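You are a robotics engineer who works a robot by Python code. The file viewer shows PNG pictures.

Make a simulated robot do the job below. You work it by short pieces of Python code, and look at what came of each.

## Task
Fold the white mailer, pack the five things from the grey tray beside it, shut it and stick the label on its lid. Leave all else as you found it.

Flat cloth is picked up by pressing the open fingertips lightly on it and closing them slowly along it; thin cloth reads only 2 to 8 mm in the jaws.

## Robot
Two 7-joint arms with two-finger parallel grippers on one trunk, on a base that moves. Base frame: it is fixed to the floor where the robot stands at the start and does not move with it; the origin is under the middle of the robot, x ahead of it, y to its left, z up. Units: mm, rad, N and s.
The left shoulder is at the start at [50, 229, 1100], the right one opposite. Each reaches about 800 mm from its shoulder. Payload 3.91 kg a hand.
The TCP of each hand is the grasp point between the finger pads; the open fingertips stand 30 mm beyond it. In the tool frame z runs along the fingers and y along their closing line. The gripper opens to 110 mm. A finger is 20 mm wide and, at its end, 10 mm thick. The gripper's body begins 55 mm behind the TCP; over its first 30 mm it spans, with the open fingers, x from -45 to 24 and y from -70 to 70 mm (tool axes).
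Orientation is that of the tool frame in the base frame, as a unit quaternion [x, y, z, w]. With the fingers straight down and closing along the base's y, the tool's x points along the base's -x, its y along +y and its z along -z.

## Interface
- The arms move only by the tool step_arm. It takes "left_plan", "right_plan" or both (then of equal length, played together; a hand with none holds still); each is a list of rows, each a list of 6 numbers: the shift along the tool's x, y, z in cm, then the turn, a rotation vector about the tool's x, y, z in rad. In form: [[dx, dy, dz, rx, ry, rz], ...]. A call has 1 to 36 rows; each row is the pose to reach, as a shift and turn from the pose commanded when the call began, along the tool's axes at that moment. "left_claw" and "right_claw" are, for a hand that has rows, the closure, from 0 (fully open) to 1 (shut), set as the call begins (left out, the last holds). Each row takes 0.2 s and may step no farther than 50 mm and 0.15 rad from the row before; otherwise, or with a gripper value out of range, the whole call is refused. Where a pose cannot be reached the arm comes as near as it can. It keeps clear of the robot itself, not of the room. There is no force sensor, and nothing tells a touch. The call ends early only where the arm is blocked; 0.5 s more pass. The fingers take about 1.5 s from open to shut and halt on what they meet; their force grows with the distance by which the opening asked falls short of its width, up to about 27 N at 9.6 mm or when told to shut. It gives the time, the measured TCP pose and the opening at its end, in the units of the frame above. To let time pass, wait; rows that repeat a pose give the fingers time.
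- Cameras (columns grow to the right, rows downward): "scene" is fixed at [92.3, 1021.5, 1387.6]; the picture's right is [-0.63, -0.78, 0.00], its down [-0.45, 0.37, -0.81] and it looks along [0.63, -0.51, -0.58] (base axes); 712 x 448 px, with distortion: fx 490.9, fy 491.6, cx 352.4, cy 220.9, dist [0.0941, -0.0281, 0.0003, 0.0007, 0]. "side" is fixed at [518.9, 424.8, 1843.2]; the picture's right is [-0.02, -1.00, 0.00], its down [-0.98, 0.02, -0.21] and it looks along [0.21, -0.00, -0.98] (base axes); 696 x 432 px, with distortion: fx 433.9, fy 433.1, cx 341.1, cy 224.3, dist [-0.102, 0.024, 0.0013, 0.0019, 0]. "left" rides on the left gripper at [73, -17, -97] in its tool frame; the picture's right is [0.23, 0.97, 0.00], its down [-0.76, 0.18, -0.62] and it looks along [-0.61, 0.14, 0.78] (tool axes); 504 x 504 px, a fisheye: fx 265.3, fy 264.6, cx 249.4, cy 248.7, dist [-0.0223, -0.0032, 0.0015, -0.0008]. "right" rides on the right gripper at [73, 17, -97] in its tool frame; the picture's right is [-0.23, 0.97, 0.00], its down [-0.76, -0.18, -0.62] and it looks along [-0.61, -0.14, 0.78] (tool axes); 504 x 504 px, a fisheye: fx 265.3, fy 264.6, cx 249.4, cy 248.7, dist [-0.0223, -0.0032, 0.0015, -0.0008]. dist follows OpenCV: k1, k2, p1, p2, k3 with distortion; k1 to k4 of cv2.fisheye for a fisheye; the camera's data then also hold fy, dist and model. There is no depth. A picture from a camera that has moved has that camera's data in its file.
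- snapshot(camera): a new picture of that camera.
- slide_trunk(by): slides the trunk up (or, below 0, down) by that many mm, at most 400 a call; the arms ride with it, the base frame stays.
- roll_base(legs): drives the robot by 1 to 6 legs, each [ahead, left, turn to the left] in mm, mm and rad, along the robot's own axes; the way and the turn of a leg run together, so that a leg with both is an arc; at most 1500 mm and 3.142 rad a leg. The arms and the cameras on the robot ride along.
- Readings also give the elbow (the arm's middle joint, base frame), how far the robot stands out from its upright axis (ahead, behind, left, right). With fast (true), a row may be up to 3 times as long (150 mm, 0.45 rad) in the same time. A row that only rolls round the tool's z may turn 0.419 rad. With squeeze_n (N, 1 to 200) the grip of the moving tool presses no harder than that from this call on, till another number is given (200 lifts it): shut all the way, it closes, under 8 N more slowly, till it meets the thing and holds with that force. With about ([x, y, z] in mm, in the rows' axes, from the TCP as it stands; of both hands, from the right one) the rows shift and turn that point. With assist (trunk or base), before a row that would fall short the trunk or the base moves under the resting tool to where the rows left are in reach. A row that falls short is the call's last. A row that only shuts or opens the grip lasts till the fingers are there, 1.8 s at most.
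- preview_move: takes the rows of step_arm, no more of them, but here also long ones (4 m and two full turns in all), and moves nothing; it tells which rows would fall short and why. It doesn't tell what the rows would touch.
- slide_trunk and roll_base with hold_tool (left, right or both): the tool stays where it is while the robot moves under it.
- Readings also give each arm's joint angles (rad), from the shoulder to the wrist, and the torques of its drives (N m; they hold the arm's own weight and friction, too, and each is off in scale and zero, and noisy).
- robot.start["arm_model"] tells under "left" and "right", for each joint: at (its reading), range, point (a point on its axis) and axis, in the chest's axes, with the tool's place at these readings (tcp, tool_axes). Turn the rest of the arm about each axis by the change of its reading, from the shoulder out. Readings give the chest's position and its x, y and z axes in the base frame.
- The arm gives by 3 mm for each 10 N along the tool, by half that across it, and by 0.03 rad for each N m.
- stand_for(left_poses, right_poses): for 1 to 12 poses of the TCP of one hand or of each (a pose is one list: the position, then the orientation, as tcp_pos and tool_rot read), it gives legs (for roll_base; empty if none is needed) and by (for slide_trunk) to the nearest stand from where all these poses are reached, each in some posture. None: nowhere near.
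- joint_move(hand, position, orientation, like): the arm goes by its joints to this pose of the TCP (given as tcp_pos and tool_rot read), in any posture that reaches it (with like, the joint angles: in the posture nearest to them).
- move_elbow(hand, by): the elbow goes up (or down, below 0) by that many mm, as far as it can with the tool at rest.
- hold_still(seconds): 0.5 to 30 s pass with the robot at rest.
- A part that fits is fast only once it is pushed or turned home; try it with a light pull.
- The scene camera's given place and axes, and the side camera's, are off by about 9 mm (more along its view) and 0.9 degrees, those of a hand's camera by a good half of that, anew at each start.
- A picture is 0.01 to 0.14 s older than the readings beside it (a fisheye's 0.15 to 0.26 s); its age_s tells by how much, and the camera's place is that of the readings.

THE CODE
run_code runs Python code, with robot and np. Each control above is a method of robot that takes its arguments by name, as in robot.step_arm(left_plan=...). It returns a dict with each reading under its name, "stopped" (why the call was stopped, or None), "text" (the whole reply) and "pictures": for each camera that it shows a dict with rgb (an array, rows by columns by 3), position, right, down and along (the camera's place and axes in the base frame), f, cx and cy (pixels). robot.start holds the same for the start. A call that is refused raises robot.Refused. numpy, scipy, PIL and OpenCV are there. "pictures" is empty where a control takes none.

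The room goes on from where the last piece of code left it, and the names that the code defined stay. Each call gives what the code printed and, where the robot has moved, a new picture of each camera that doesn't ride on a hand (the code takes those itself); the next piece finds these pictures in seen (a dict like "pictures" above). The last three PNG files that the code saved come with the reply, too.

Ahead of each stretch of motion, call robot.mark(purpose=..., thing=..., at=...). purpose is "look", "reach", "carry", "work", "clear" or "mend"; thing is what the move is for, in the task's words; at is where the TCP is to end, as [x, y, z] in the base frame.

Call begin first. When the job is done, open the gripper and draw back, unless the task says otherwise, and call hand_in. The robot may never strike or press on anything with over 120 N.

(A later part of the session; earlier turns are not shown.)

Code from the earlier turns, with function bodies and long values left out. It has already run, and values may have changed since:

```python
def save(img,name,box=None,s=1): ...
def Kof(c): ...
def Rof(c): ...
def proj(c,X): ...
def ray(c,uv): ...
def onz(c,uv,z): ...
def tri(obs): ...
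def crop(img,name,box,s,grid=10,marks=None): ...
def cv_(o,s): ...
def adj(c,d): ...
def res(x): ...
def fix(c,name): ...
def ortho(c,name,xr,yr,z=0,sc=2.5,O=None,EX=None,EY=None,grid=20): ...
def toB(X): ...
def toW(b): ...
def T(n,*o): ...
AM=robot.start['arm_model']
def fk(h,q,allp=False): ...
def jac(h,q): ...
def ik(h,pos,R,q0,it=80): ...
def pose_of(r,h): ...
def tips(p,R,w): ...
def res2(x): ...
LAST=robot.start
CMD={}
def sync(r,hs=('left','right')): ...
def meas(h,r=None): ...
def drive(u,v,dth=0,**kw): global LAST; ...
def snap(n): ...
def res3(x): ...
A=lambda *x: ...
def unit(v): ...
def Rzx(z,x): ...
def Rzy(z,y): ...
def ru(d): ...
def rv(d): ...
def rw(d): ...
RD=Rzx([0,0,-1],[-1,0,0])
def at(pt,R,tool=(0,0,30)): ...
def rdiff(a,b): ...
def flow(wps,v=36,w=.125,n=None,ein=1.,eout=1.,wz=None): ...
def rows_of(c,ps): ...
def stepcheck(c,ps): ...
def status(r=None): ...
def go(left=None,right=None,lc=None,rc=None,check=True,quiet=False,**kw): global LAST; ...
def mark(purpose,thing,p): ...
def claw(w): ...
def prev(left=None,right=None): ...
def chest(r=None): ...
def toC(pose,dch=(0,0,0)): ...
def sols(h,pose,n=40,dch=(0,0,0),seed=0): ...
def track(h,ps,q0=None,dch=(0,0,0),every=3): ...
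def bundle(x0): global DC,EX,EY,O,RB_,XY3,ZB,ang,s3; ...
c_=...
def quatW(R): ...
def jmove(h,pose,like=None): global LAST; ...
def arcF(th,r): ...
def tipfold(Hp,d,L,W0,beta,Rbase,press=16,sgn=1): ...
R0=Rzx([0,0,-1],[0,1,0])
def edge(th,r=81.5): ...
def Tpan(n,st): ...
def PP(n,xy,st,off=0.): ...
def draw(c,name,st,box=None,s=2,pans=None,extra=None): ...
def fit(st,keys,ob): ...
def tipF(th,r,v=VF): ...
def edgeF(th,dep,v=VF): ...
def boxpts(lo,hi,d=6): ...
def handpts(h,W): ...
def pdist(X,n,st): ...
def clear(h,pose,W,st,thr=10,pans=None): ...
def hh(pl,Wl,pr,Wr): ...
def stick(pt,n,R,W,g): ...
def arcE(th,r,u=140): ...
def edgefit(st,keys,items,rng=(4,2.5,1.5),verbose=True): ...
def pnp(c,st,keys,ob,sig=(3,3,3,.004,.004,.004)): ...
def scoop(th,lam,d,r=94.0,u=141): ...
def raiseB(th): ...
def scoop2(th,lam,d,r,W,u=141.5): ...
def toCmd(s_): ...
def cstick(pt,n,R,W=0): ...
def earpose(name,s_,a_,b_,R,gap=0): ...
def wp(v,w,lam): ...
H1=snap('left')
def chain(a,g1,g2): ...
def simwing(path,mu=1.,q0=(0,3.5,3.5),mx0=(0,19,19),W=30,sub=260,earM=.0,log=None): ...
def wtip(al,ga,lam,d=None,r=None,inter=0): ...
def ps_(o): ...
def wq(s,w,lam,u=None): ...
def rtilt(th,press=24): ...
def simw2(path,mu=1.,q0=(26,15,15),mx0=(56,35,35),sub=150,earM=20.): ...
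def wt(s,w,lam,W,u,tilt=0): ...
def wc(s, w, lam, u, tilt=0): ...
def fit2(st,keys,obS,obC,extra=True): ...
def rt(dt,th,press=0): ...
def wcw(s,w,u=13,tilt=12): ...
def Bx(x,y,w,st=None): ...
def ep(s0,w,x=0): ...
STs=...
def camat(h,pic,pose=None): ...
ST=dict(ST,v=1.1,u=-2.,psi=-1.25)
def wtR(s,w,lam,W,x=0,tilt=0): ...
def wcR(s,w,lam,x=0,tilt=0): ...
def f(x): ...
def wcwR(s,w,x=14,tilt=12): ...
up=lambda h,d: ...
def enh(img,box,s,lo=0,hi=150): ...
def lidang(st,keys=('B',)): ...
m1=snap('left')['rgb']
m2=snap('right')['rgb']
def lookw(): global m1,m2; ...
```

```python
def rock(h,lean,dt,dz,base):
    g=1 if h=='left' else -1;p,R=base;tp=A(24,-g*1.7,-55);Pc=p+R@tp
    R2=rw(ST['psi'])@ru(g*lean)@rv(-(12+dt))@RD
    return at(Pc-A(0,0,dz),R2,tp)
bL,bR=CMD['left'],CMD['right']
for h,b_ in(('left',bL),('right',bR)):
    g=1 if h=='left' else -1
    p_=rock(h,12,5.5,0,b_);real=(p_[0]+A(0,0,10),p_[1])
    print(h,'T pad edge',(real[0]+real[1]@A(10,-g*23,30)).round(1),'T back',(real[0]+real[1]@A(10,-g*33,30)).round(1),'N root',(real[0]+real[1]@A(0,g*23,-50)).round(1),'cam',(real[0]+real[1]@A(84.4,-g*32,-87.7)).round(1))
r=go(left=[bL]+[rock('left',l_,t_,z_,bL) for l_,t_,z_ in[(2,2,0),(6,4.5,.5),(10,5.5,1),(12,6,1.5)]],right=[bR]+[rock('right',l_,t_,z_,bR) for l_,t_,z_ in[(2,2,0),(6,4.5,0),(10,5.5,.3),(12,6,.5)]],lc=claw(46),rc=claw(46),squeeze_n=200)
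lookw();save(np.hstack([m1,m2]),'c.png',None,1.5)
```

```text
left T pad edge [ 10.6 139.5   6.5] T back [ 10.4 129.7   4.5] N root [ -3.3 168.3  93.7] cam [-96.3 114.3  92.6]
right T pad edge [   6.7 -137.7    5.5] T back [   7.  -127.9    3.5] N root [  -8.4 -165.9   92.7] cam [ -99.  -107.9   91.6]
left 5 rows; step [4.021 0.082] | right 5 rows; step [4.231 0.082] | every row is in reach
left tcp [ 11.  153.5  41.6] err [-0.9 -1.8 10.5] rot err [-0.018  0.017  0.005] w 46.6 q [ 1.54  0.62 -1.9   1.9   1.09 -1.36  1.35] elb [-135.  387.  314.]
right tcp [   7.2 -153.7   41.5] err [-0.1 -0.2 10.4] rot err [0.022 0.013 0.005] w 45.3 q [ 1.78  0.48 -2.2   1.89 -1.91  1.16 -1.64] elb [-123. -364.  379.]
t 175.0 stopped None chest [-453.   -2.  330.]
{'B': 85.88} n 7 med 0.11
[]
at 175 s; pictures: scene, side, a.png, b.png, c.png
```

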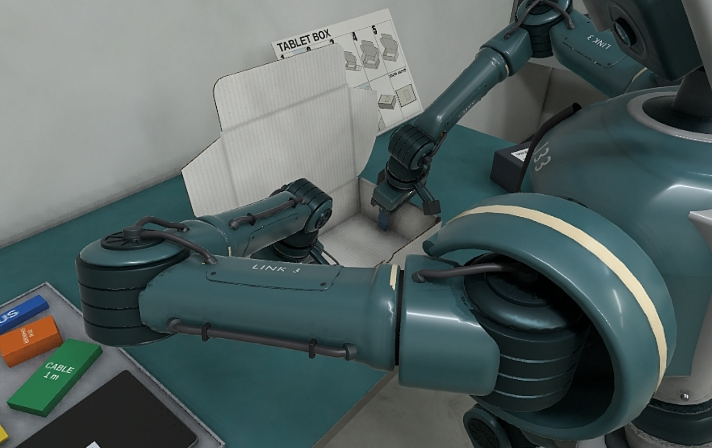

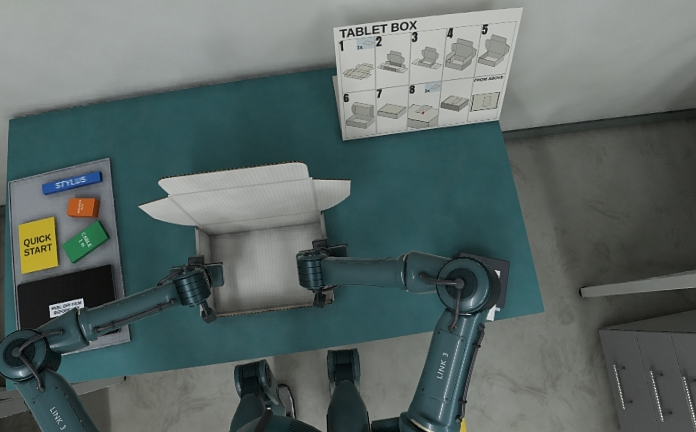

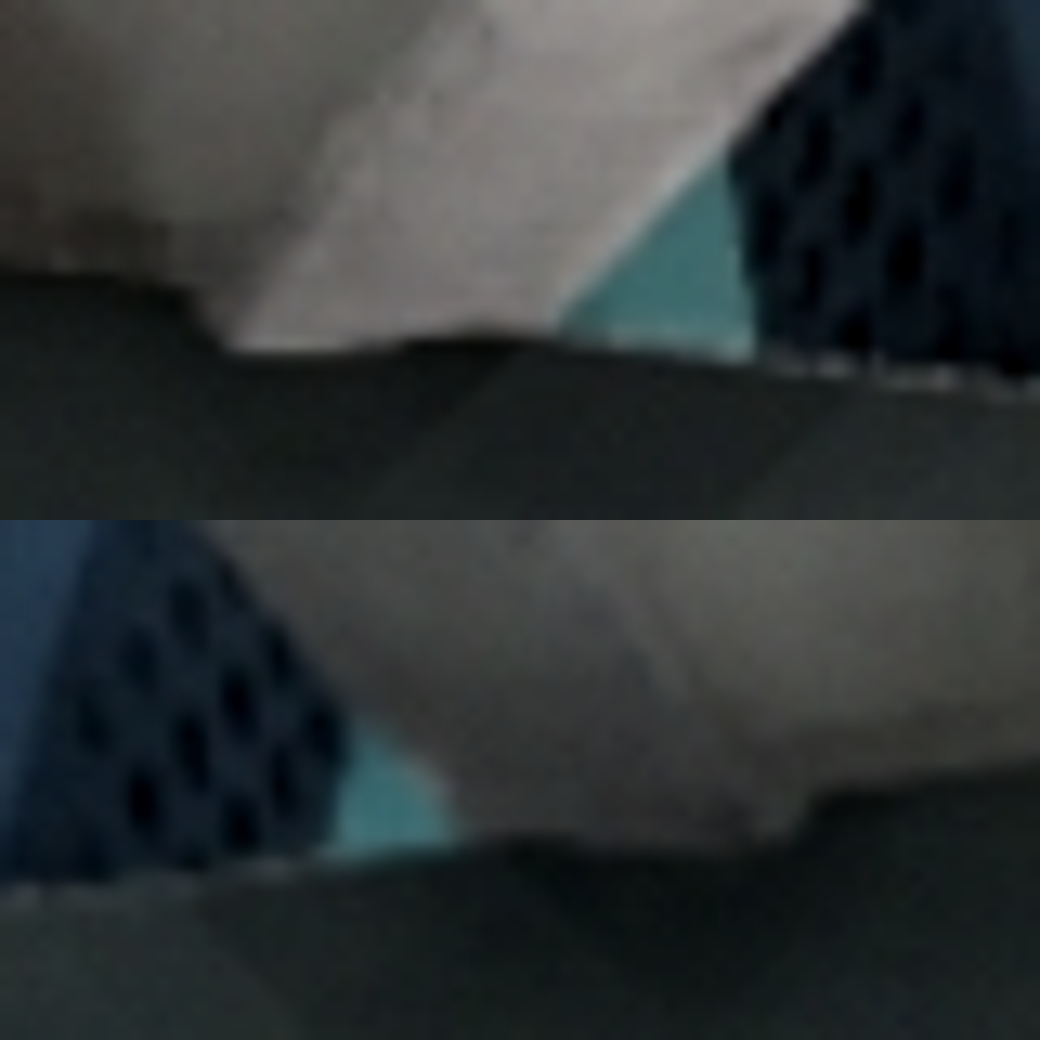

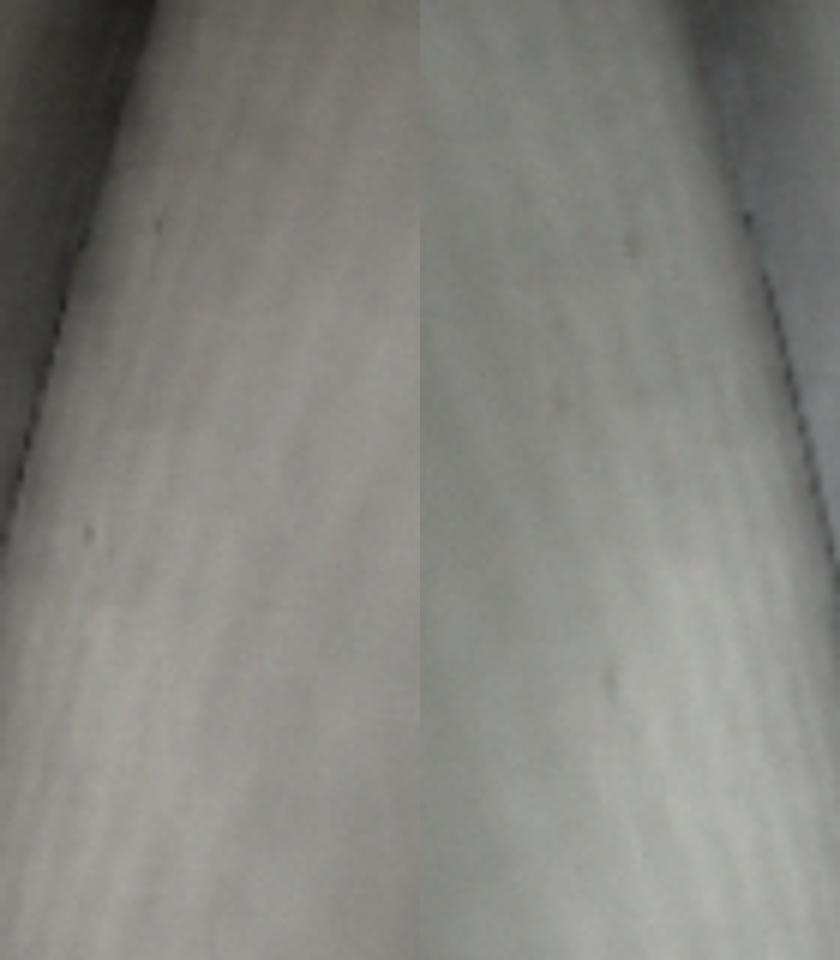

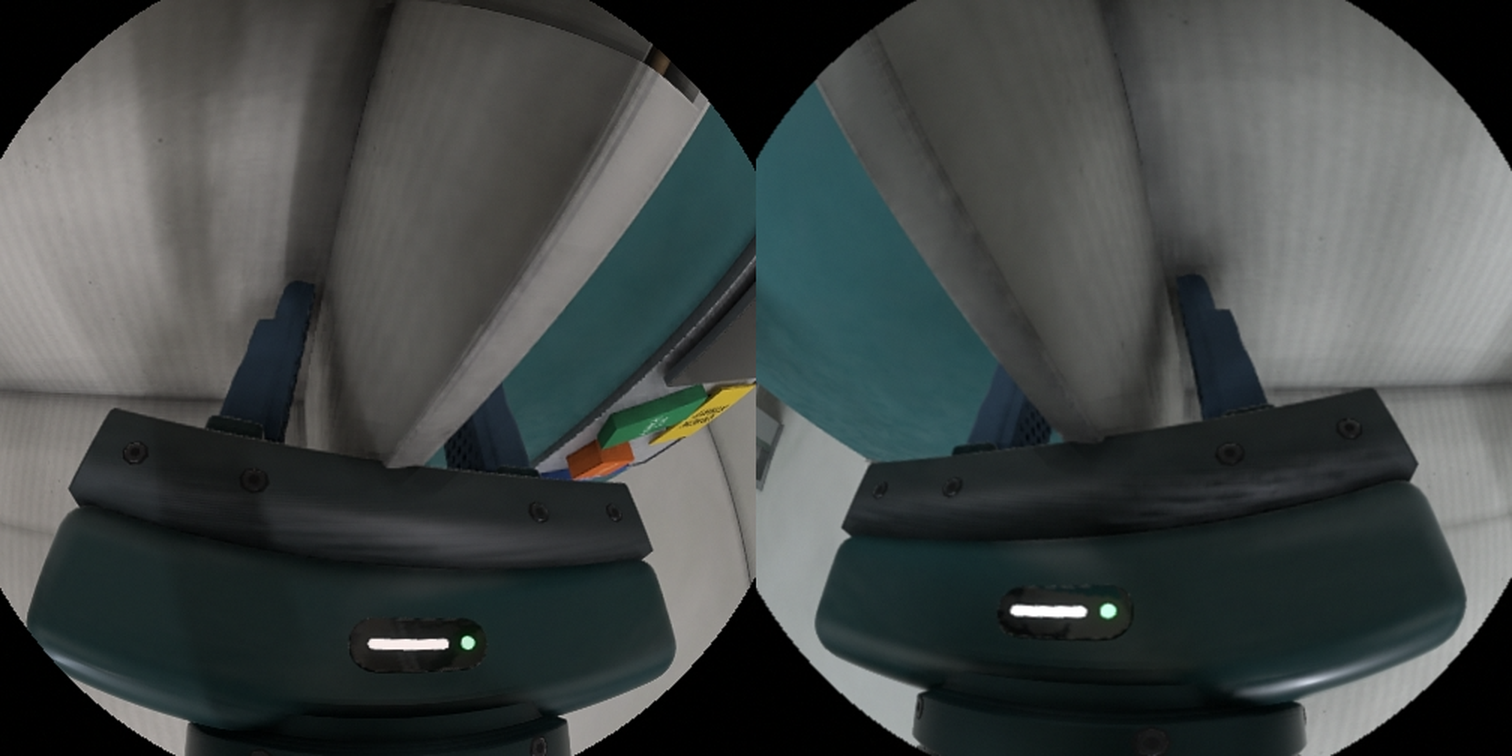

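```python
mark('clear','white mailer: side walls',rock('left',4,2,-22,bL)[0])
r=go(left=[rock('left',l_,t_,z_,bL) for l_,t_,z_ in[(11.5,6,-4),(10,5.5,-10),(7,4,-16),(4,2,-22)]],right=[rock('right',l_,t_,z_,bR) for l_,t_,z_ in[(11.5,6,-4),(10,5.5,-10),(7,4,-16),(4,2,-22)]])
lookw();save(np.hstack([m1,m2]),'c.png',None,1.5)
cc=fix(snap('scene'),'scene');crop(cc['rgb'],'a.png',(330,160,460,270),8,grid=0)
```

```text
left 4 rows; step [5.519 0.063] | right 4 rows; step [5.519 0.063] | every row is in reach
left tcp [  8.8 151.   49.8] err [ 0.3  1.6 -1. ] rot err [0.002 0.005 0.002] w 46.6 q [ 1.56  0.68 -1.86  1.91  1.2  -1.29  1.3 ] elb [-147.  407.  316.]
right tcp [   4.7 -148.6   49.6] err [ 0.5 -1.1 -0.2] rot err [ 0.002 -0.003  0.001] w 45.3 q [ 1.79  0.56 -2.15  1.91 -1.83  1.09 -1.7 ] elb [-136. -382.  379.]
t 176.3 stopped None chest [-451.   -2.  328.]
{'B': 85.87} n 7 med 0.1
[]
at 176 s; pictures: scene, side, b.png, c.png, a.png
```

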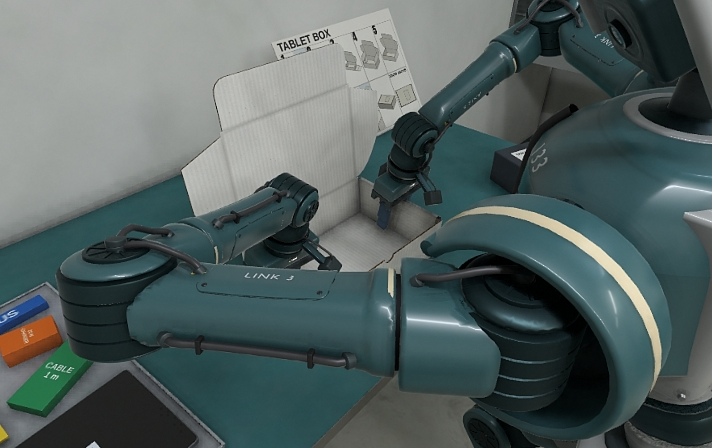

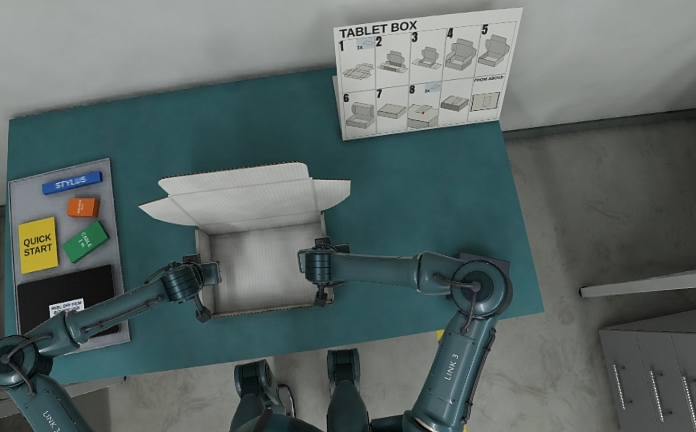

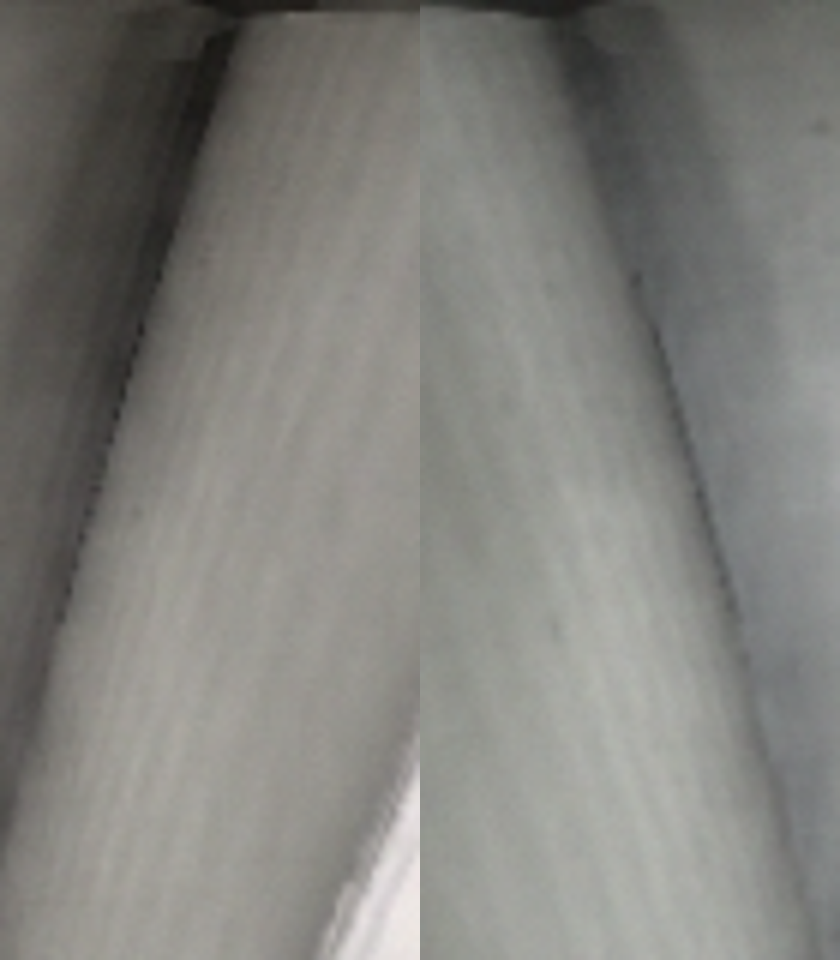

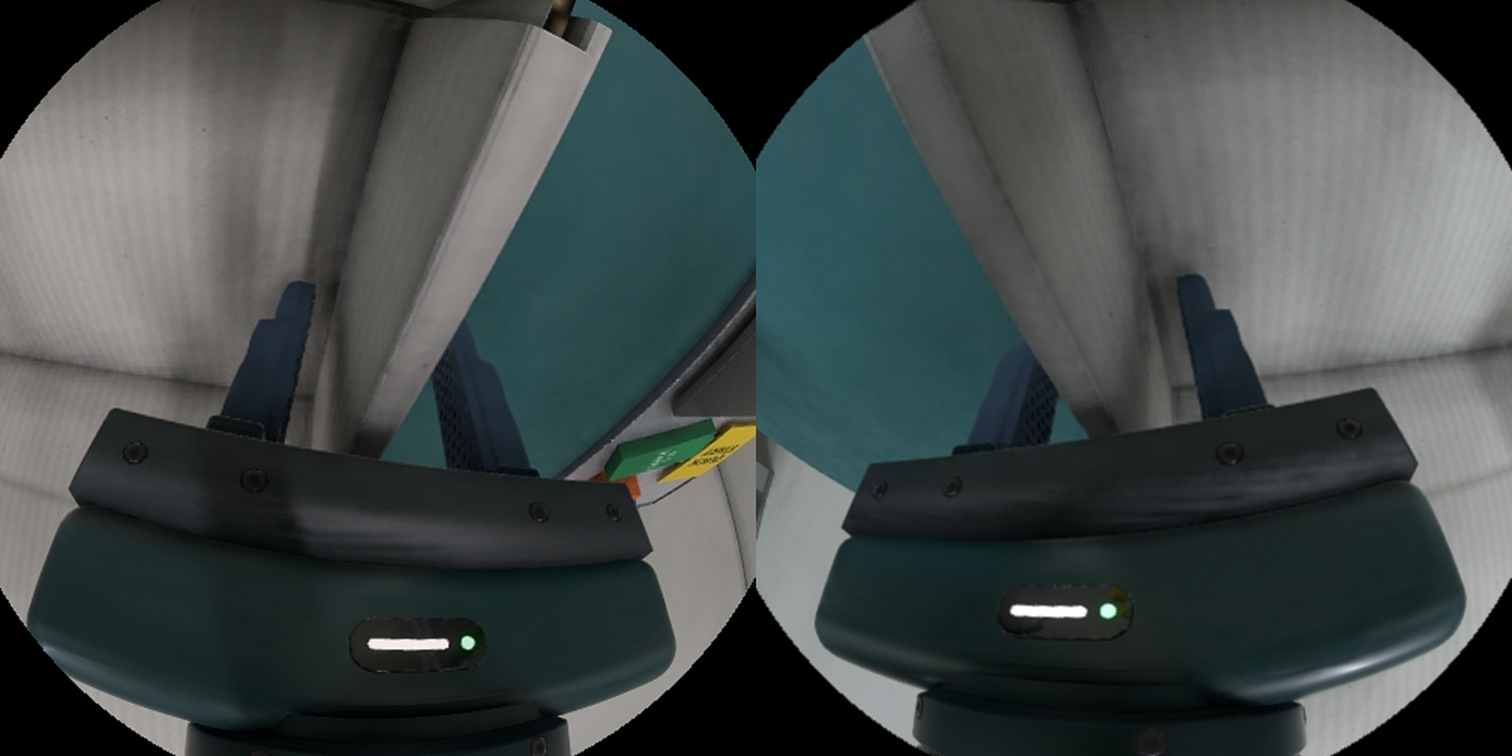

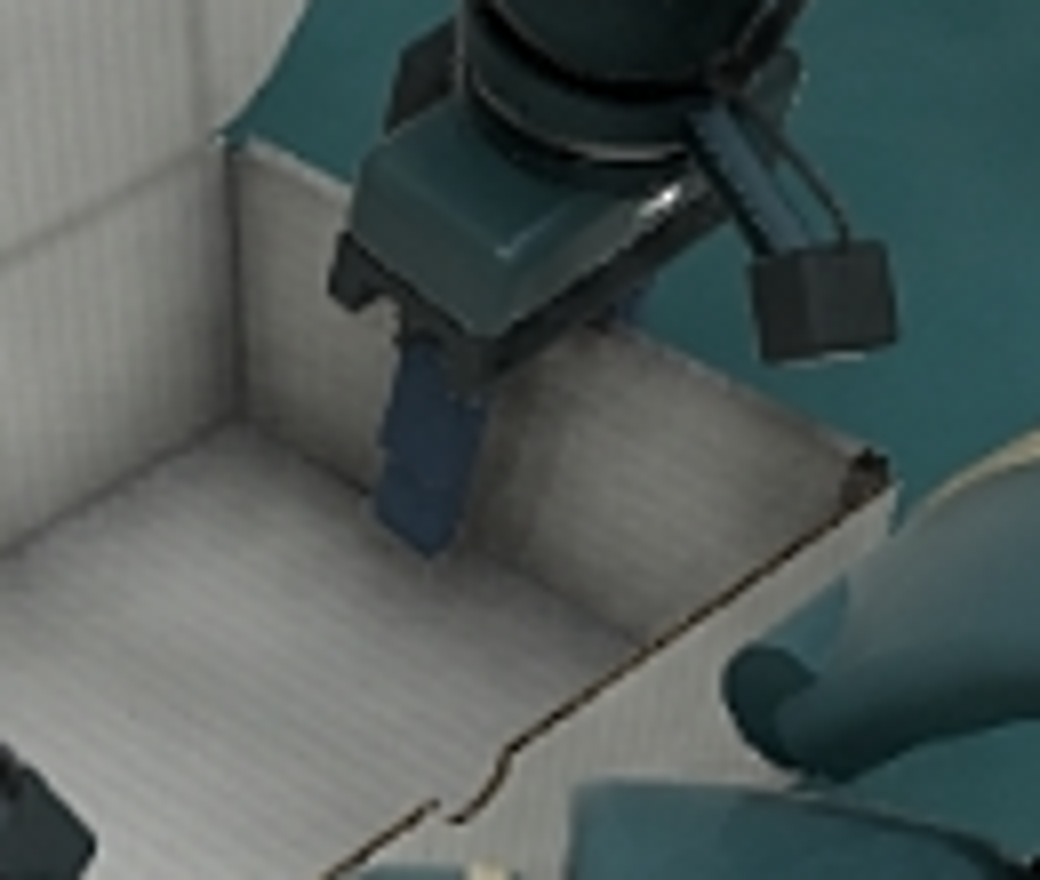

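```python
cs=fix(snap('side'),'side');cc=fix(snap('scene'),'scene')
c0s=fix(robot.start['pictures']['side'],'side');c0c=fix(robot.start['pictures']['scene'],'scene')
ortho(c0s,'a.png',(-170,370),(335,670),z=15,sc=2.0,grid=20)
crop(c0c['rgb'],'b.png',(0,270,280,448),4,grid=10)
```

```text
at 176 s; pictures: a.png, b.png
```

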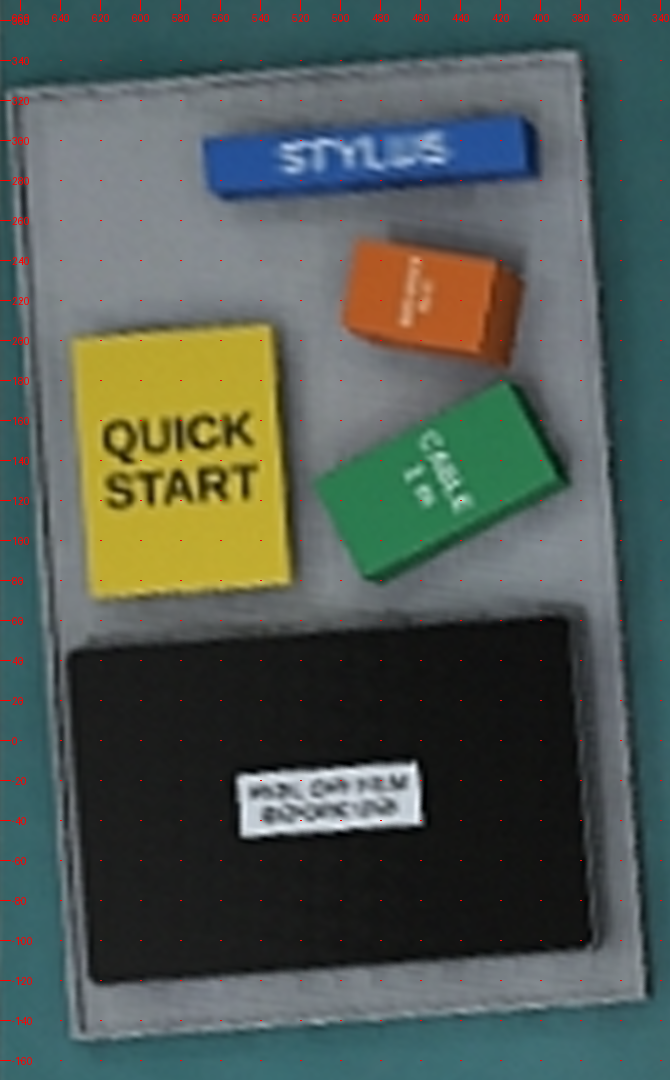

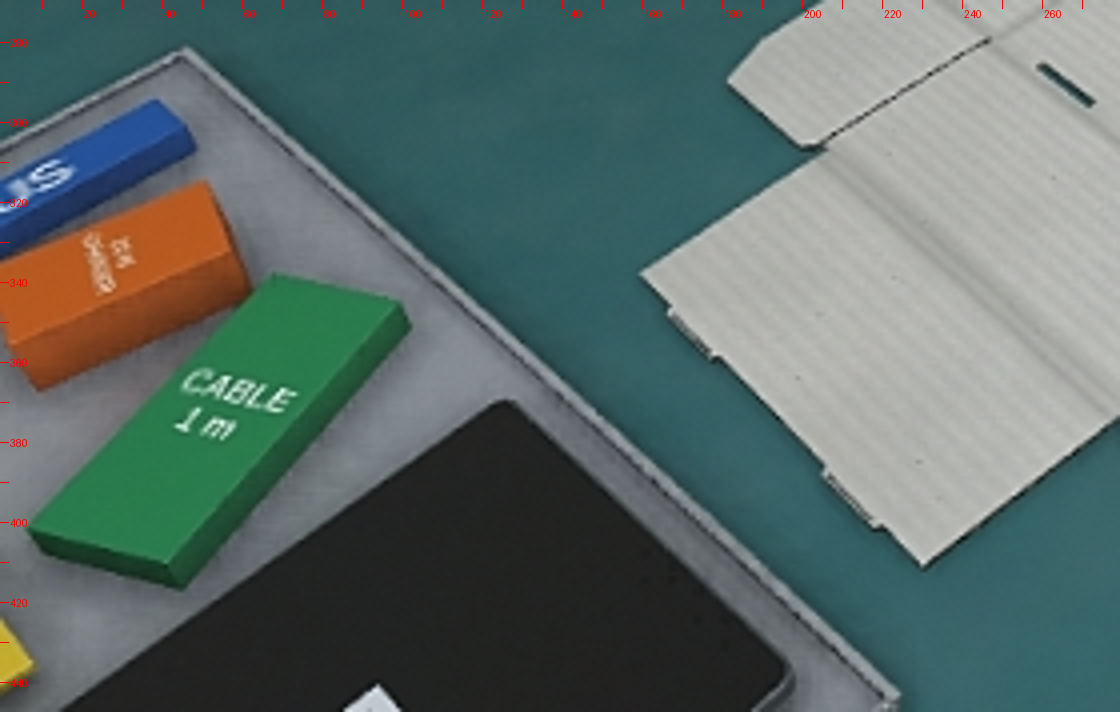

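```python
def tp(u,v,w,R): return at([u,v,w],R)
PLs={'tabL':tp(-38,657,9,rw(4)@RD),'boxL':tp(8,152,5,RD),'qs':tp(140,582,3,rw(4)@RD),'cable':tp(130,452,4,rw(28)@R0),'cable2':tp(130,452,4,rw(208)@R0),'chg':tp(220,455,6,rw(-8)@rv(-15)@RD),'sty':tp(293,490,4,rw(4)@rv(-12)@R0),'sty2':tp(293,490,4,rw(4)@rv(-12)@rw(180)@R0),
     'p1':tp(0,-60,14,RD),'p2':tp(60,20,14,rv(-12)@rw(180)@R0),'p3':tp(60,20,14,rv(-12)@R0)}
PRs={'tabR':tp(-21,353,9,rw(4)@RD),'boxR':tp(4,-150,5,RD)}
for du,dv in((0,250),(50,250),(80,250),(110,250)):
    o=[]
    for h,P_ in(('left',PLs),('right',PRs)):
        lo,hi=np.array(AM[h]['range']).T
        for n,p_ in P_.items():
            q,e,er,el=ik(h,*toC(p_,(du,dv,0)),np.array(LAST[h+'_joint angles']),it=80);o.append(f'{n}:{e:.0f}/{np.minimum(q-lo,hi-q).min():.2f}/q4 {q[3]:.1f}')
    print(du,dv,o)
pw=lambda p_:[float(x) for x in toW(p_[0])]+list(quatW(p_[1]))
print(robot.stand_for(left_poses=[pw(PLs[k]) for k in('tabL','boxL','qs','cable','chg','sty','p1','p3')],right_poses=[pw(p_) for p_ in PRs.values()])['text'])
```

```text
0 250 ['tabL:0/0.65/q4 1.8', 'boxL:0/0.32/q4 1.2', 'qs:0/0.58/q4 1.0', 'cable:0/0.58/q4 1.1', 'cable2:0/0.34/q4 1.1', 'chg:0/0.79/q4 0.8', 'sty:48/0.26/q4 0.3', 'sty2:47/0.00/q4 0.0', 'p1:330/0.00/q4 0.0', 'p2:181/0.00/q4 0.3', 'p3:179/0.00/q4 0.3', 'tabR:0/0.30/q4 1.3', 'boxR:0/0.31/q4 1.6']
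50 250 ['tabL:0/0.56/q4 2.0', 'boxL:0/0.37/q4 1.4', 'qs:0/0.60/q4 1.3', 'cable:0/0.59/q4 1.4', 'cable2:0/0.19/q4 1.4', 'chg:0/0.77/q4 1.2', 'sty:0/0.33/q4 0.4', 'sty2:0/0.33/q4 0.4', 'p1:251/0.00/q4 0.4', 'p2:88/0.00/q4 0.7', 'p3:85/0.00/q4 0.7', 'tabR:0/0.33/q4 1.5', 'boxR:0/0.38/q4 1.8']
80 250 ['tabL:0/0.46/q4 2.1', 'boxL:0/0.38/q4 1.5', 'qs:0/0.60/q4 1.4', 'cable:0/0.59/q4 1.6', 'cable2:0/0.11/q4 1.6', 'chg:0/0.76/q4 1.4', 'sty:0/0.75/q4 0.8', 'sty2:0/0.71/q4 0.8', 'p1:215/0.00/q4 0.6', 'p2:66/0.00/q4 0.9', 'p3:58/0.00/q4 0.9', 'tabR:0/0.33/q4 1.6', 'boxR:0/0.41/q4 1.9']
110 250 ['tabL:0/0.36/q4 2.2', 'boxL:0/0.38/q4 1.6', 'qs:0/0.61/q4 1.6', 'cable:0/0.60/q4 1.7', 'cable2:0/0.05/q4 1.7', 'chg:0/0.75/q4 1.5', 'sty:0/0.74/q4 1.0', 'sty2:0/0.68/q4 1.0', 'p1:197/0.00/q4 0.7', 'p2:55/0.00/q4 1.0', 'p3:42/0.00/q4 1.0', 'tabR:0/0.32/q4 1.7', 'boxR:0/0.43/q4 2.0']
legs: None
by: None
at 176 s; pictures: scene, side
```

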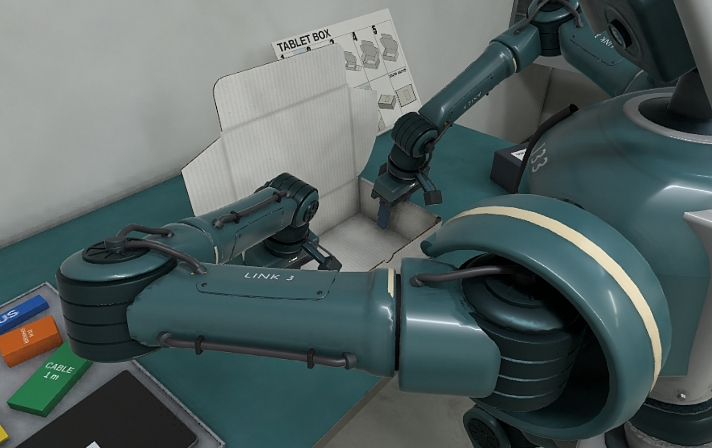

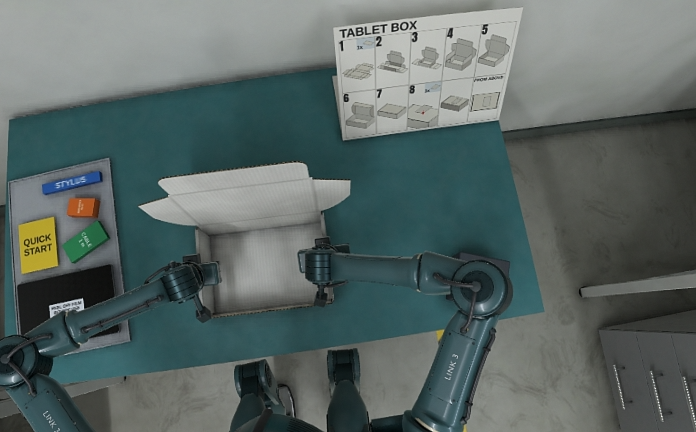

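```python
print(robot.start['stands out'],LAST['stands out'])
P0=robot.start['pictures']
save(P0['side']['rgb'],'a.png',None,1.6);save(P0['scene']['rgb'],'b.png',None,1.6);save(np.hstack([P0['left']['rgb'],P0['right']['rgb']]),'c.png',None,1.5)
print(toB(P0['scene']['position']),toB(P0['side']['position']),toB(P0['left']['position']))
```

```text
[454.0, 295.0, 595.0, 295.0] [489.0, 295.0, 474.0, 449.0]
[-489.901  489.75   609.118] [-141.436 -155.704 1064.718] [-407.734  -84.674  339.818]
at 176 s; pictures: a.png, b.png, c.png
```

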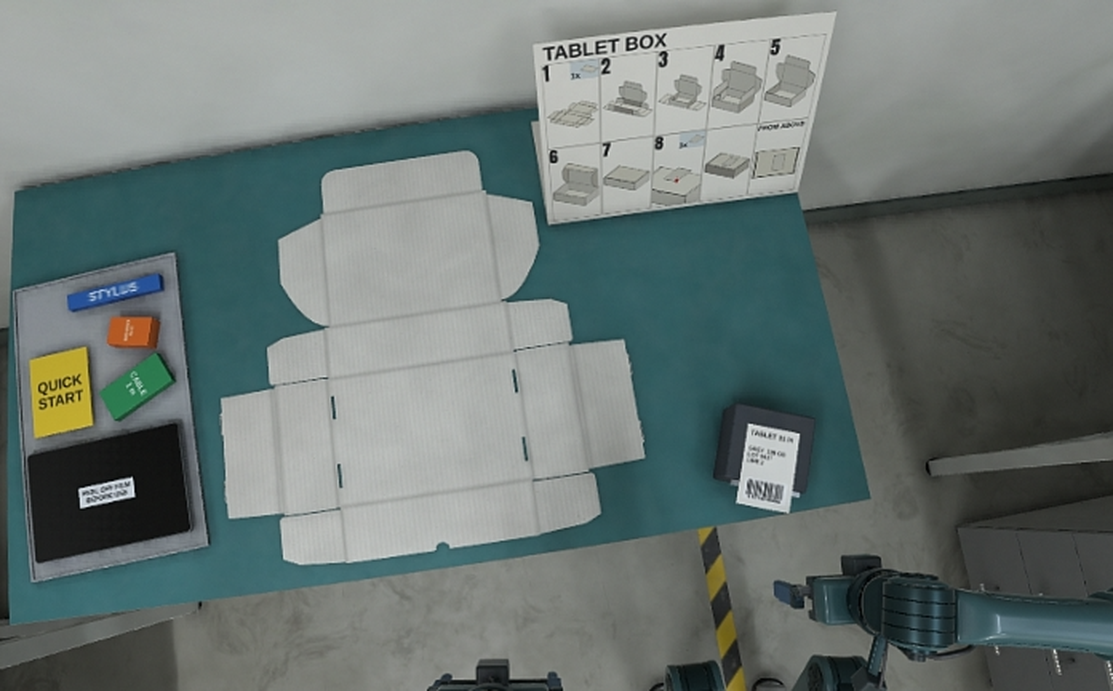

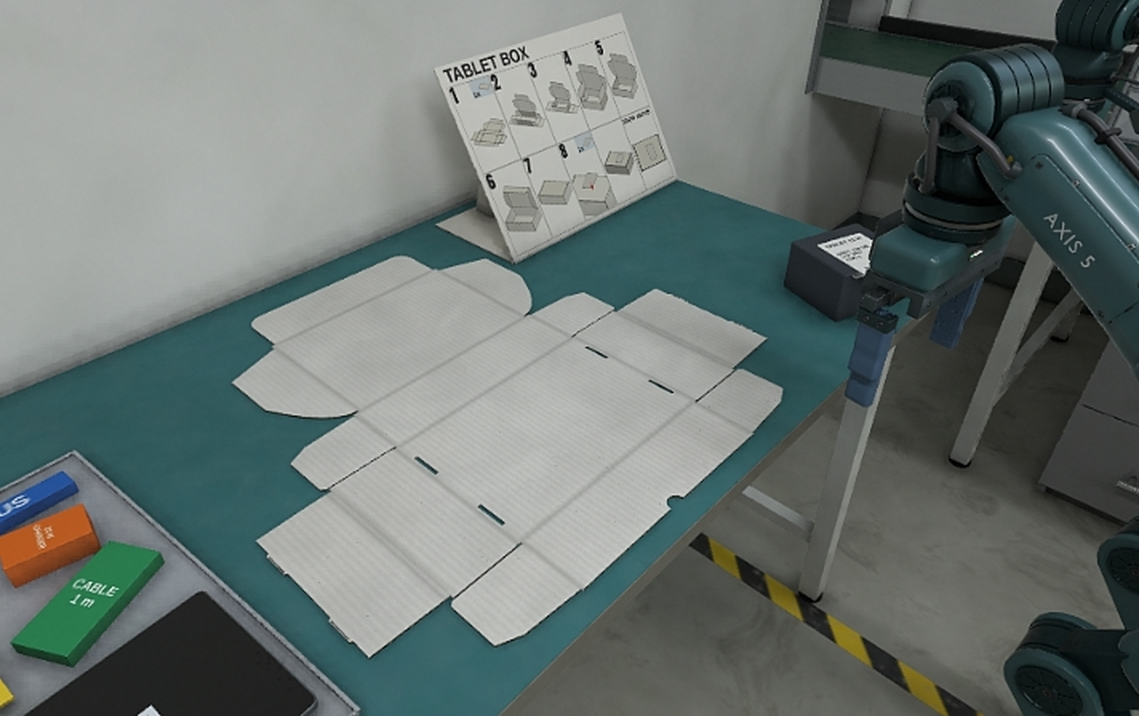

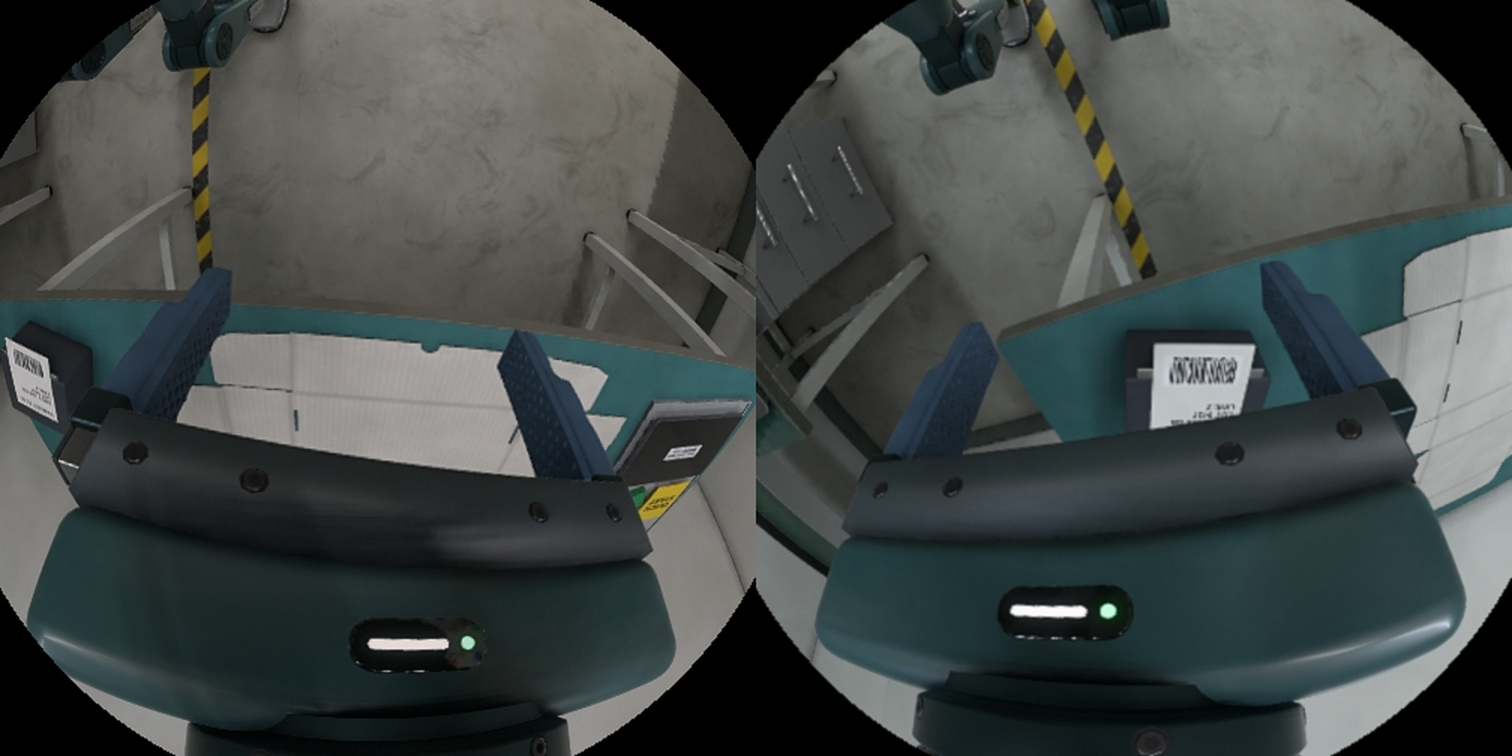

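```python
tgt=toW([-330,780,150]);L_=[]
for k,v_ in list(globals().items()):
    if isinstance(v_,dict) and 'rgb' in v_ and 'position' in v_ and v_.get('model')=='fisheye':
        d_=unit(tgt-v_['position']);L_.append((np.degrees(np.arccos(d_@v_['along'])).round(),k,toB(v_['position']).round()))
for x in sorted(L_,key=lambda x:x[0])[:8]: print(x)
ks=[x[1] for x in sorted(L_,key=lambda x:x[0])[:4]]
save(np.vstack([np.hstack([globals()[k]['rgb'] for k in ks[:2]]),np.hstack([globals()[k]['rgb'] for k in ks[2:4]])]),'a.png',None,1.3)
for st_ in((83,237),(50,215),(83,200)):
    q,e,er,el=ik('left',*toC(PLs['tabL'],(*st_,0)),np.array(LAST['left_joint angles']));print(st_,q.round(2),(el+A(-453+st_[0],-2+st_[1],328)).round())
```

```text
(np.float64(73.0), 'c_', array([-203.,  461.,  341.]))
(np.float64(78.0), 'H1', array([-83., 184., 133.]))
(np.float64(92.0), 'C_', array([  67., -227.,  158.]))
(np.float64(96.0), 'R_', array([-364., -458.,  308.]))
(np.float64(97.0), 'cR', array([ -78., -130.,  209.]))
(np.float64(100.0), 'cL', array([-86., 132., 122.]))
(np.float64(100.0), 'nL', array([-84., 131., 131.]))
(np.float64(100.0), 'cL2', array([-85., 133., 131.]))
(83, 237) [ 1.07  1.58 -1.41  2.04  1.41 -1.26  0.56] [-303.  774.  322.]
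(50, 215) [ 1.11  1.51 -1.41  1.88  1.45 -1.29  0.46] [-316.  750.  313.]
(83, 200) [ 1.06  1.62 -1.41  1.95  1.46 -1.24  0.43] [-315.  738.  329.]
at 176 s; pictures: a.png
```

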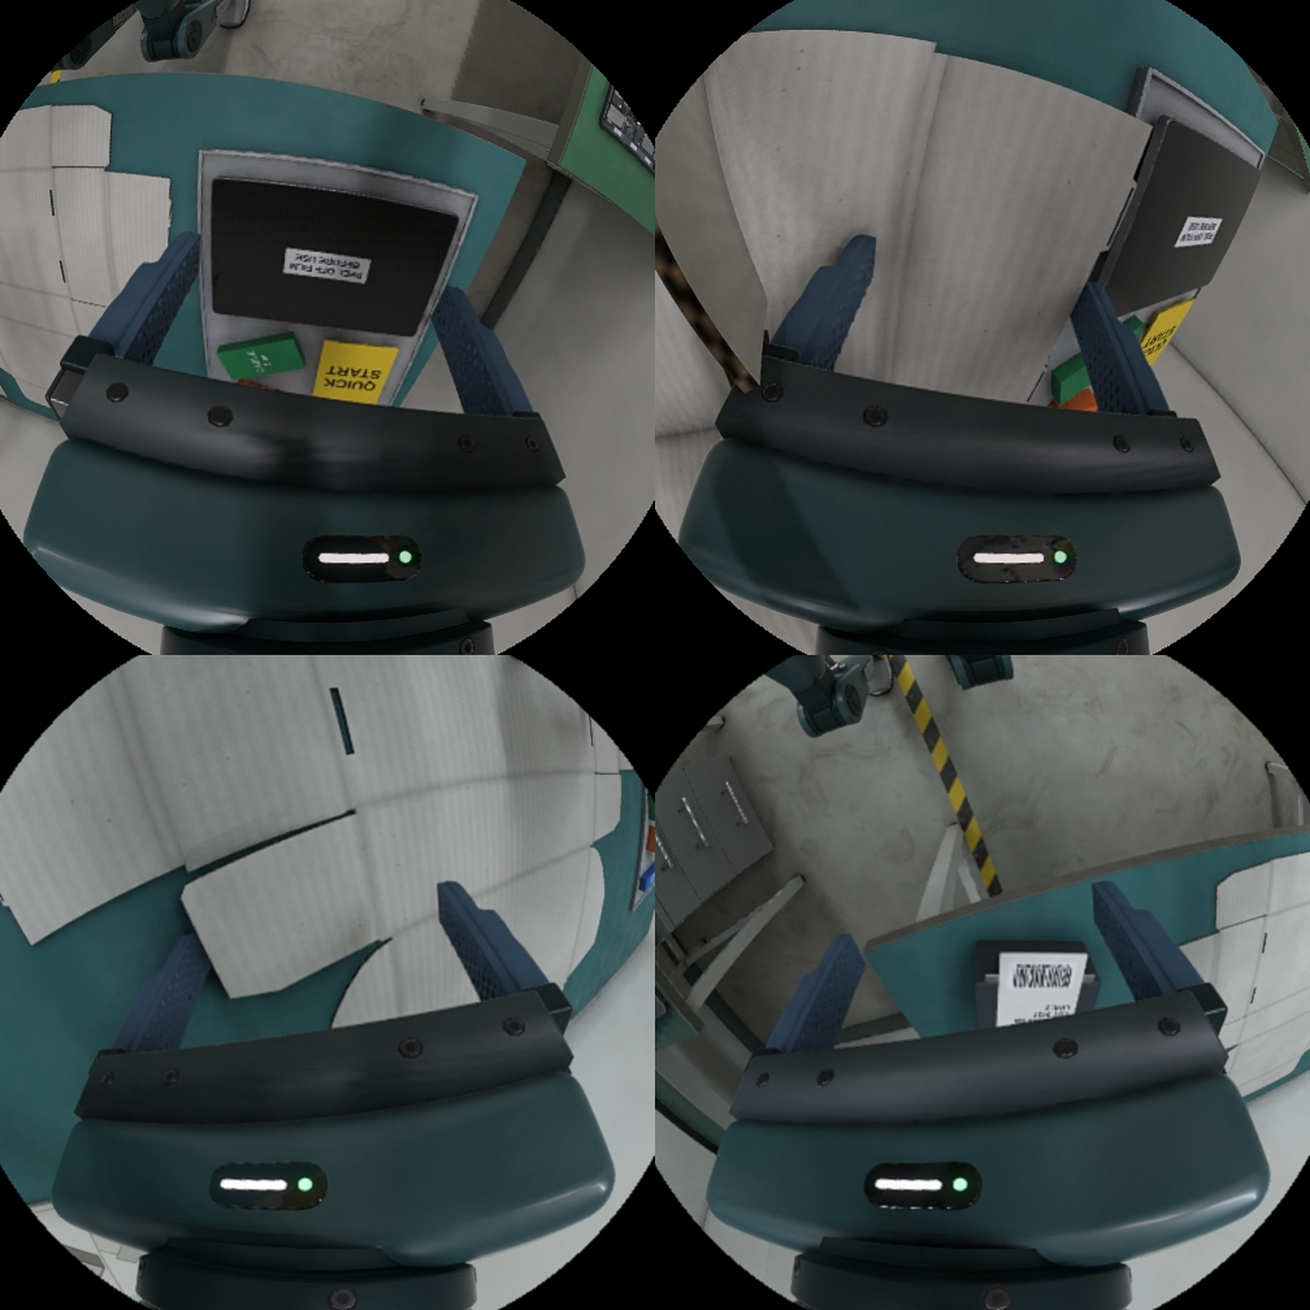

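```python
cA=c_ if 'fixed' in c_ else c_
print(toB(onz(cA,A(424,103)/1.3,0)))
for z_ in (0,50,100,150): print(z_,[toB(onz(cA,A(*q)/1.3,toW([0,0,z_])[2])).round() for q in[(560,165),(590,68),(652,236),(604,125)]])
crop(H1['rgb'],'a.png',(320,40,490,260),5,grid=10)
crop(c_['rgb'],'b.png',(145,105,380,275),4.6,grid=10)
```

```text
[-264.947  766.159 -778.482]
0 [array([-224.,  731.,    0.]), array([-361.,  728.,    0.]), array([-219.,  974.,    0.]), array([-305.,  776.,    0.])]
50 [array([-221.,  691.,   50.]), array([-338.,  689.,   50.]), array([-217.,  898.,   50.]), array([-290.,  730.,   50.])]
100 [array([-218.,  652.,  100.]), array([-315.,  650.,  100.]), array([-214.,  823.,  100.]), array([-275.,  683.,  100.])]
150 [array([-215.,  612.,  150.]), array([-291.,  610.,  150.]), array([-212.,  748.,  150.]), array([-260.,  637.,  150.])]
at 176 s; pictures: a.png, b.png
```

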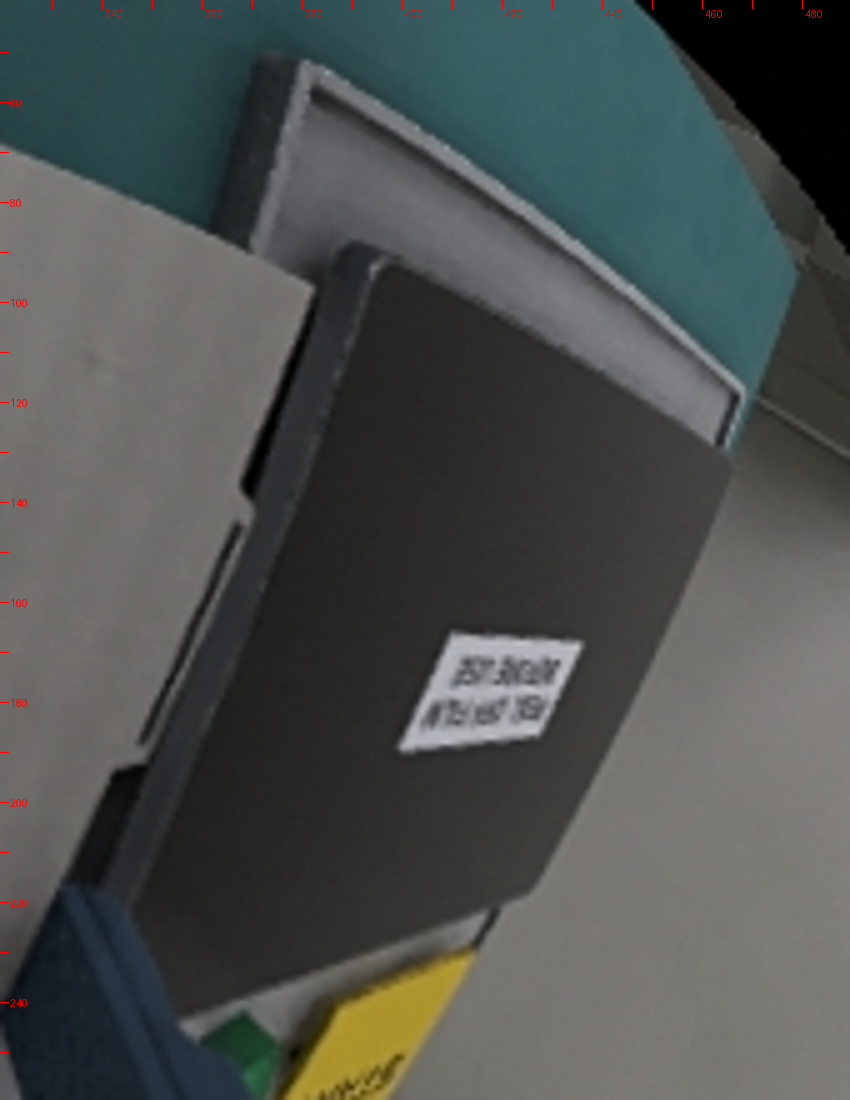

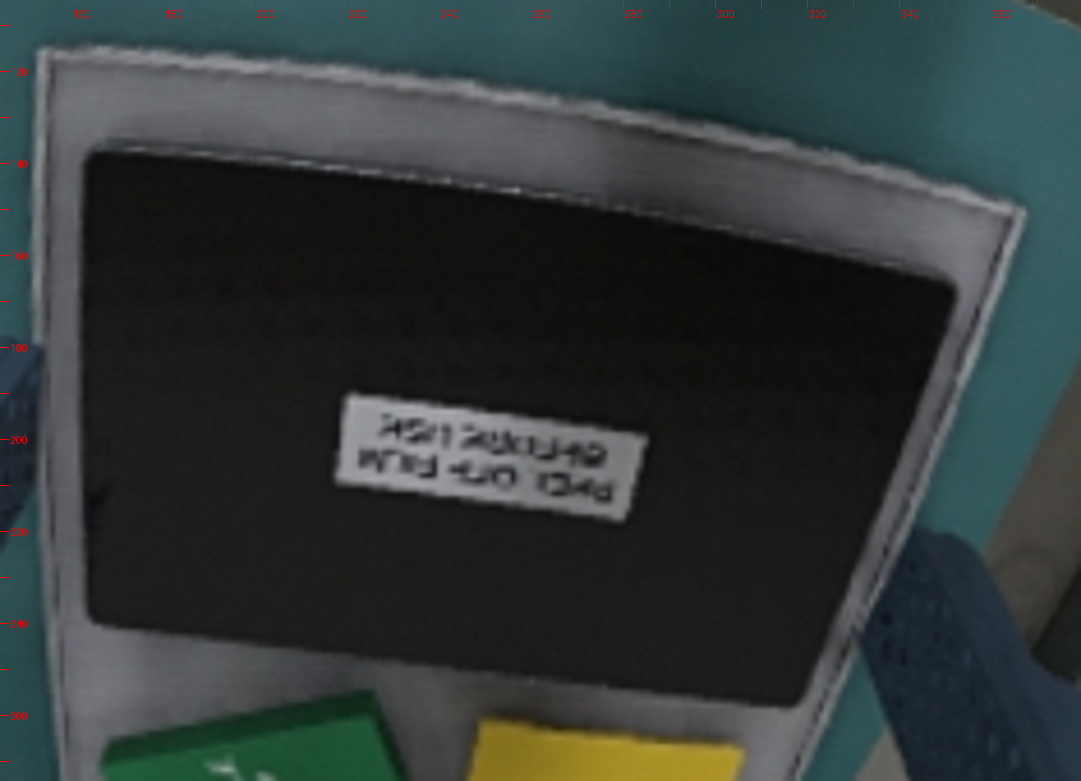

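```python
h1=fix(H1,'left');a=cv_((320,40),5);b=cv_((145,105),4.6)
print(toB(c_['position']),[k for k in c_])
def T2(*ob):
    X=tri(list(ob));X=X[0] if isinstance(X,tuple) else X
    return toB(X).round(1),[np.round(proj(c,X)[0]-uv,1) for c,uv in ob]
so=lambda px,py:proj(c0s,toW([370-py/2,670-px/2,15]))[0]
print('rim FR top',T2((h1,a(305,60)),(c_,b(38,47)),(c0s,so(643,997))))
print('rim FR bottom on table',toB(onz(h1,a(257,57),toW([0,0,1])[2])).round(1))
print('rim FL top',T2((h1,a(744,392)),(c_,b(1026,209)),(c0s,so(72,1040))))
print('tab FR top',T2((h1,a(378,255)),(c_,b(86,148)),(c0s,so(590,948))))
print('tab FL top',T2((h1,a(738,458)),(c_,b(960,283)),(c0s,so(89,983))))
print('tab BL top',T2((h1,a(528,895)),(c_,b(803,708)),(c0s,so(67,650))))
print('sticker',T2((h1,a(452,631)),(c_,b(346,393)),(c0s,so(422,825))),T2((h1,a(584,642)),(c_,b(648,434)),(c0s,so(241,838))),T2((h1,a(399,752)),(c_,b(335,483)),(c0s,so(417,761))))
```

```text
[-202.897  460.555  340.518] ['position', 'right', 'down', 'along', 'f', 'cx', 'cy', 'fy', 'dist', 'model', 'age_s', 'rgb']
rim FR top (array([-129.1,  351.8,   12. ]), [array([-1.8, -2.1]), array([-0.5,  1.3]), array([-0.7,  0.4])])
rim FR bottom on table [-127.8  358.     1. ]
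rim FL top (array([-149.1,  634.5,   15.3]), [array([ 0.1, -1.4]), array([-0.3,  0.9]), array([-0.3, -0.3])])
tab FR top (array([-104.6,  372.4,   22.3]), [array([-0.9, -1.3]), array([-0.4,  0.8]), array([-0.4,  0.2])])
tab FL top (array([-123.2,  617.7,   26.1]), [array([-0.3,  0.1]), array([-0.5,  0.7]), array([-0.2,  0.7])])
tab BL top (array([ 42.7, 631.9,  22.6]), [array([-0.4, -1.7]), array([-0.9,  2. ]), array([-0.4,  0.4])])
sticker (array([-43.7, 455.6,  23.6]), [array([-0.8, -1.1]), array([-0.8,  0.7]), array([-0.6,  0.3])]) (array([-50.3, 544.2,  24.8]), [array([-0.4, -1.3]), array([-0.8,  1.2]), array([-0.5,  0.2])]) (array([-12.8, 457.7,  23.8]), [array([-1. , -0.7]), array([-0.7,  1. ]), array([-0.5,  0.6])])
at 176 s; pictures: none, as the robot has not moved
```

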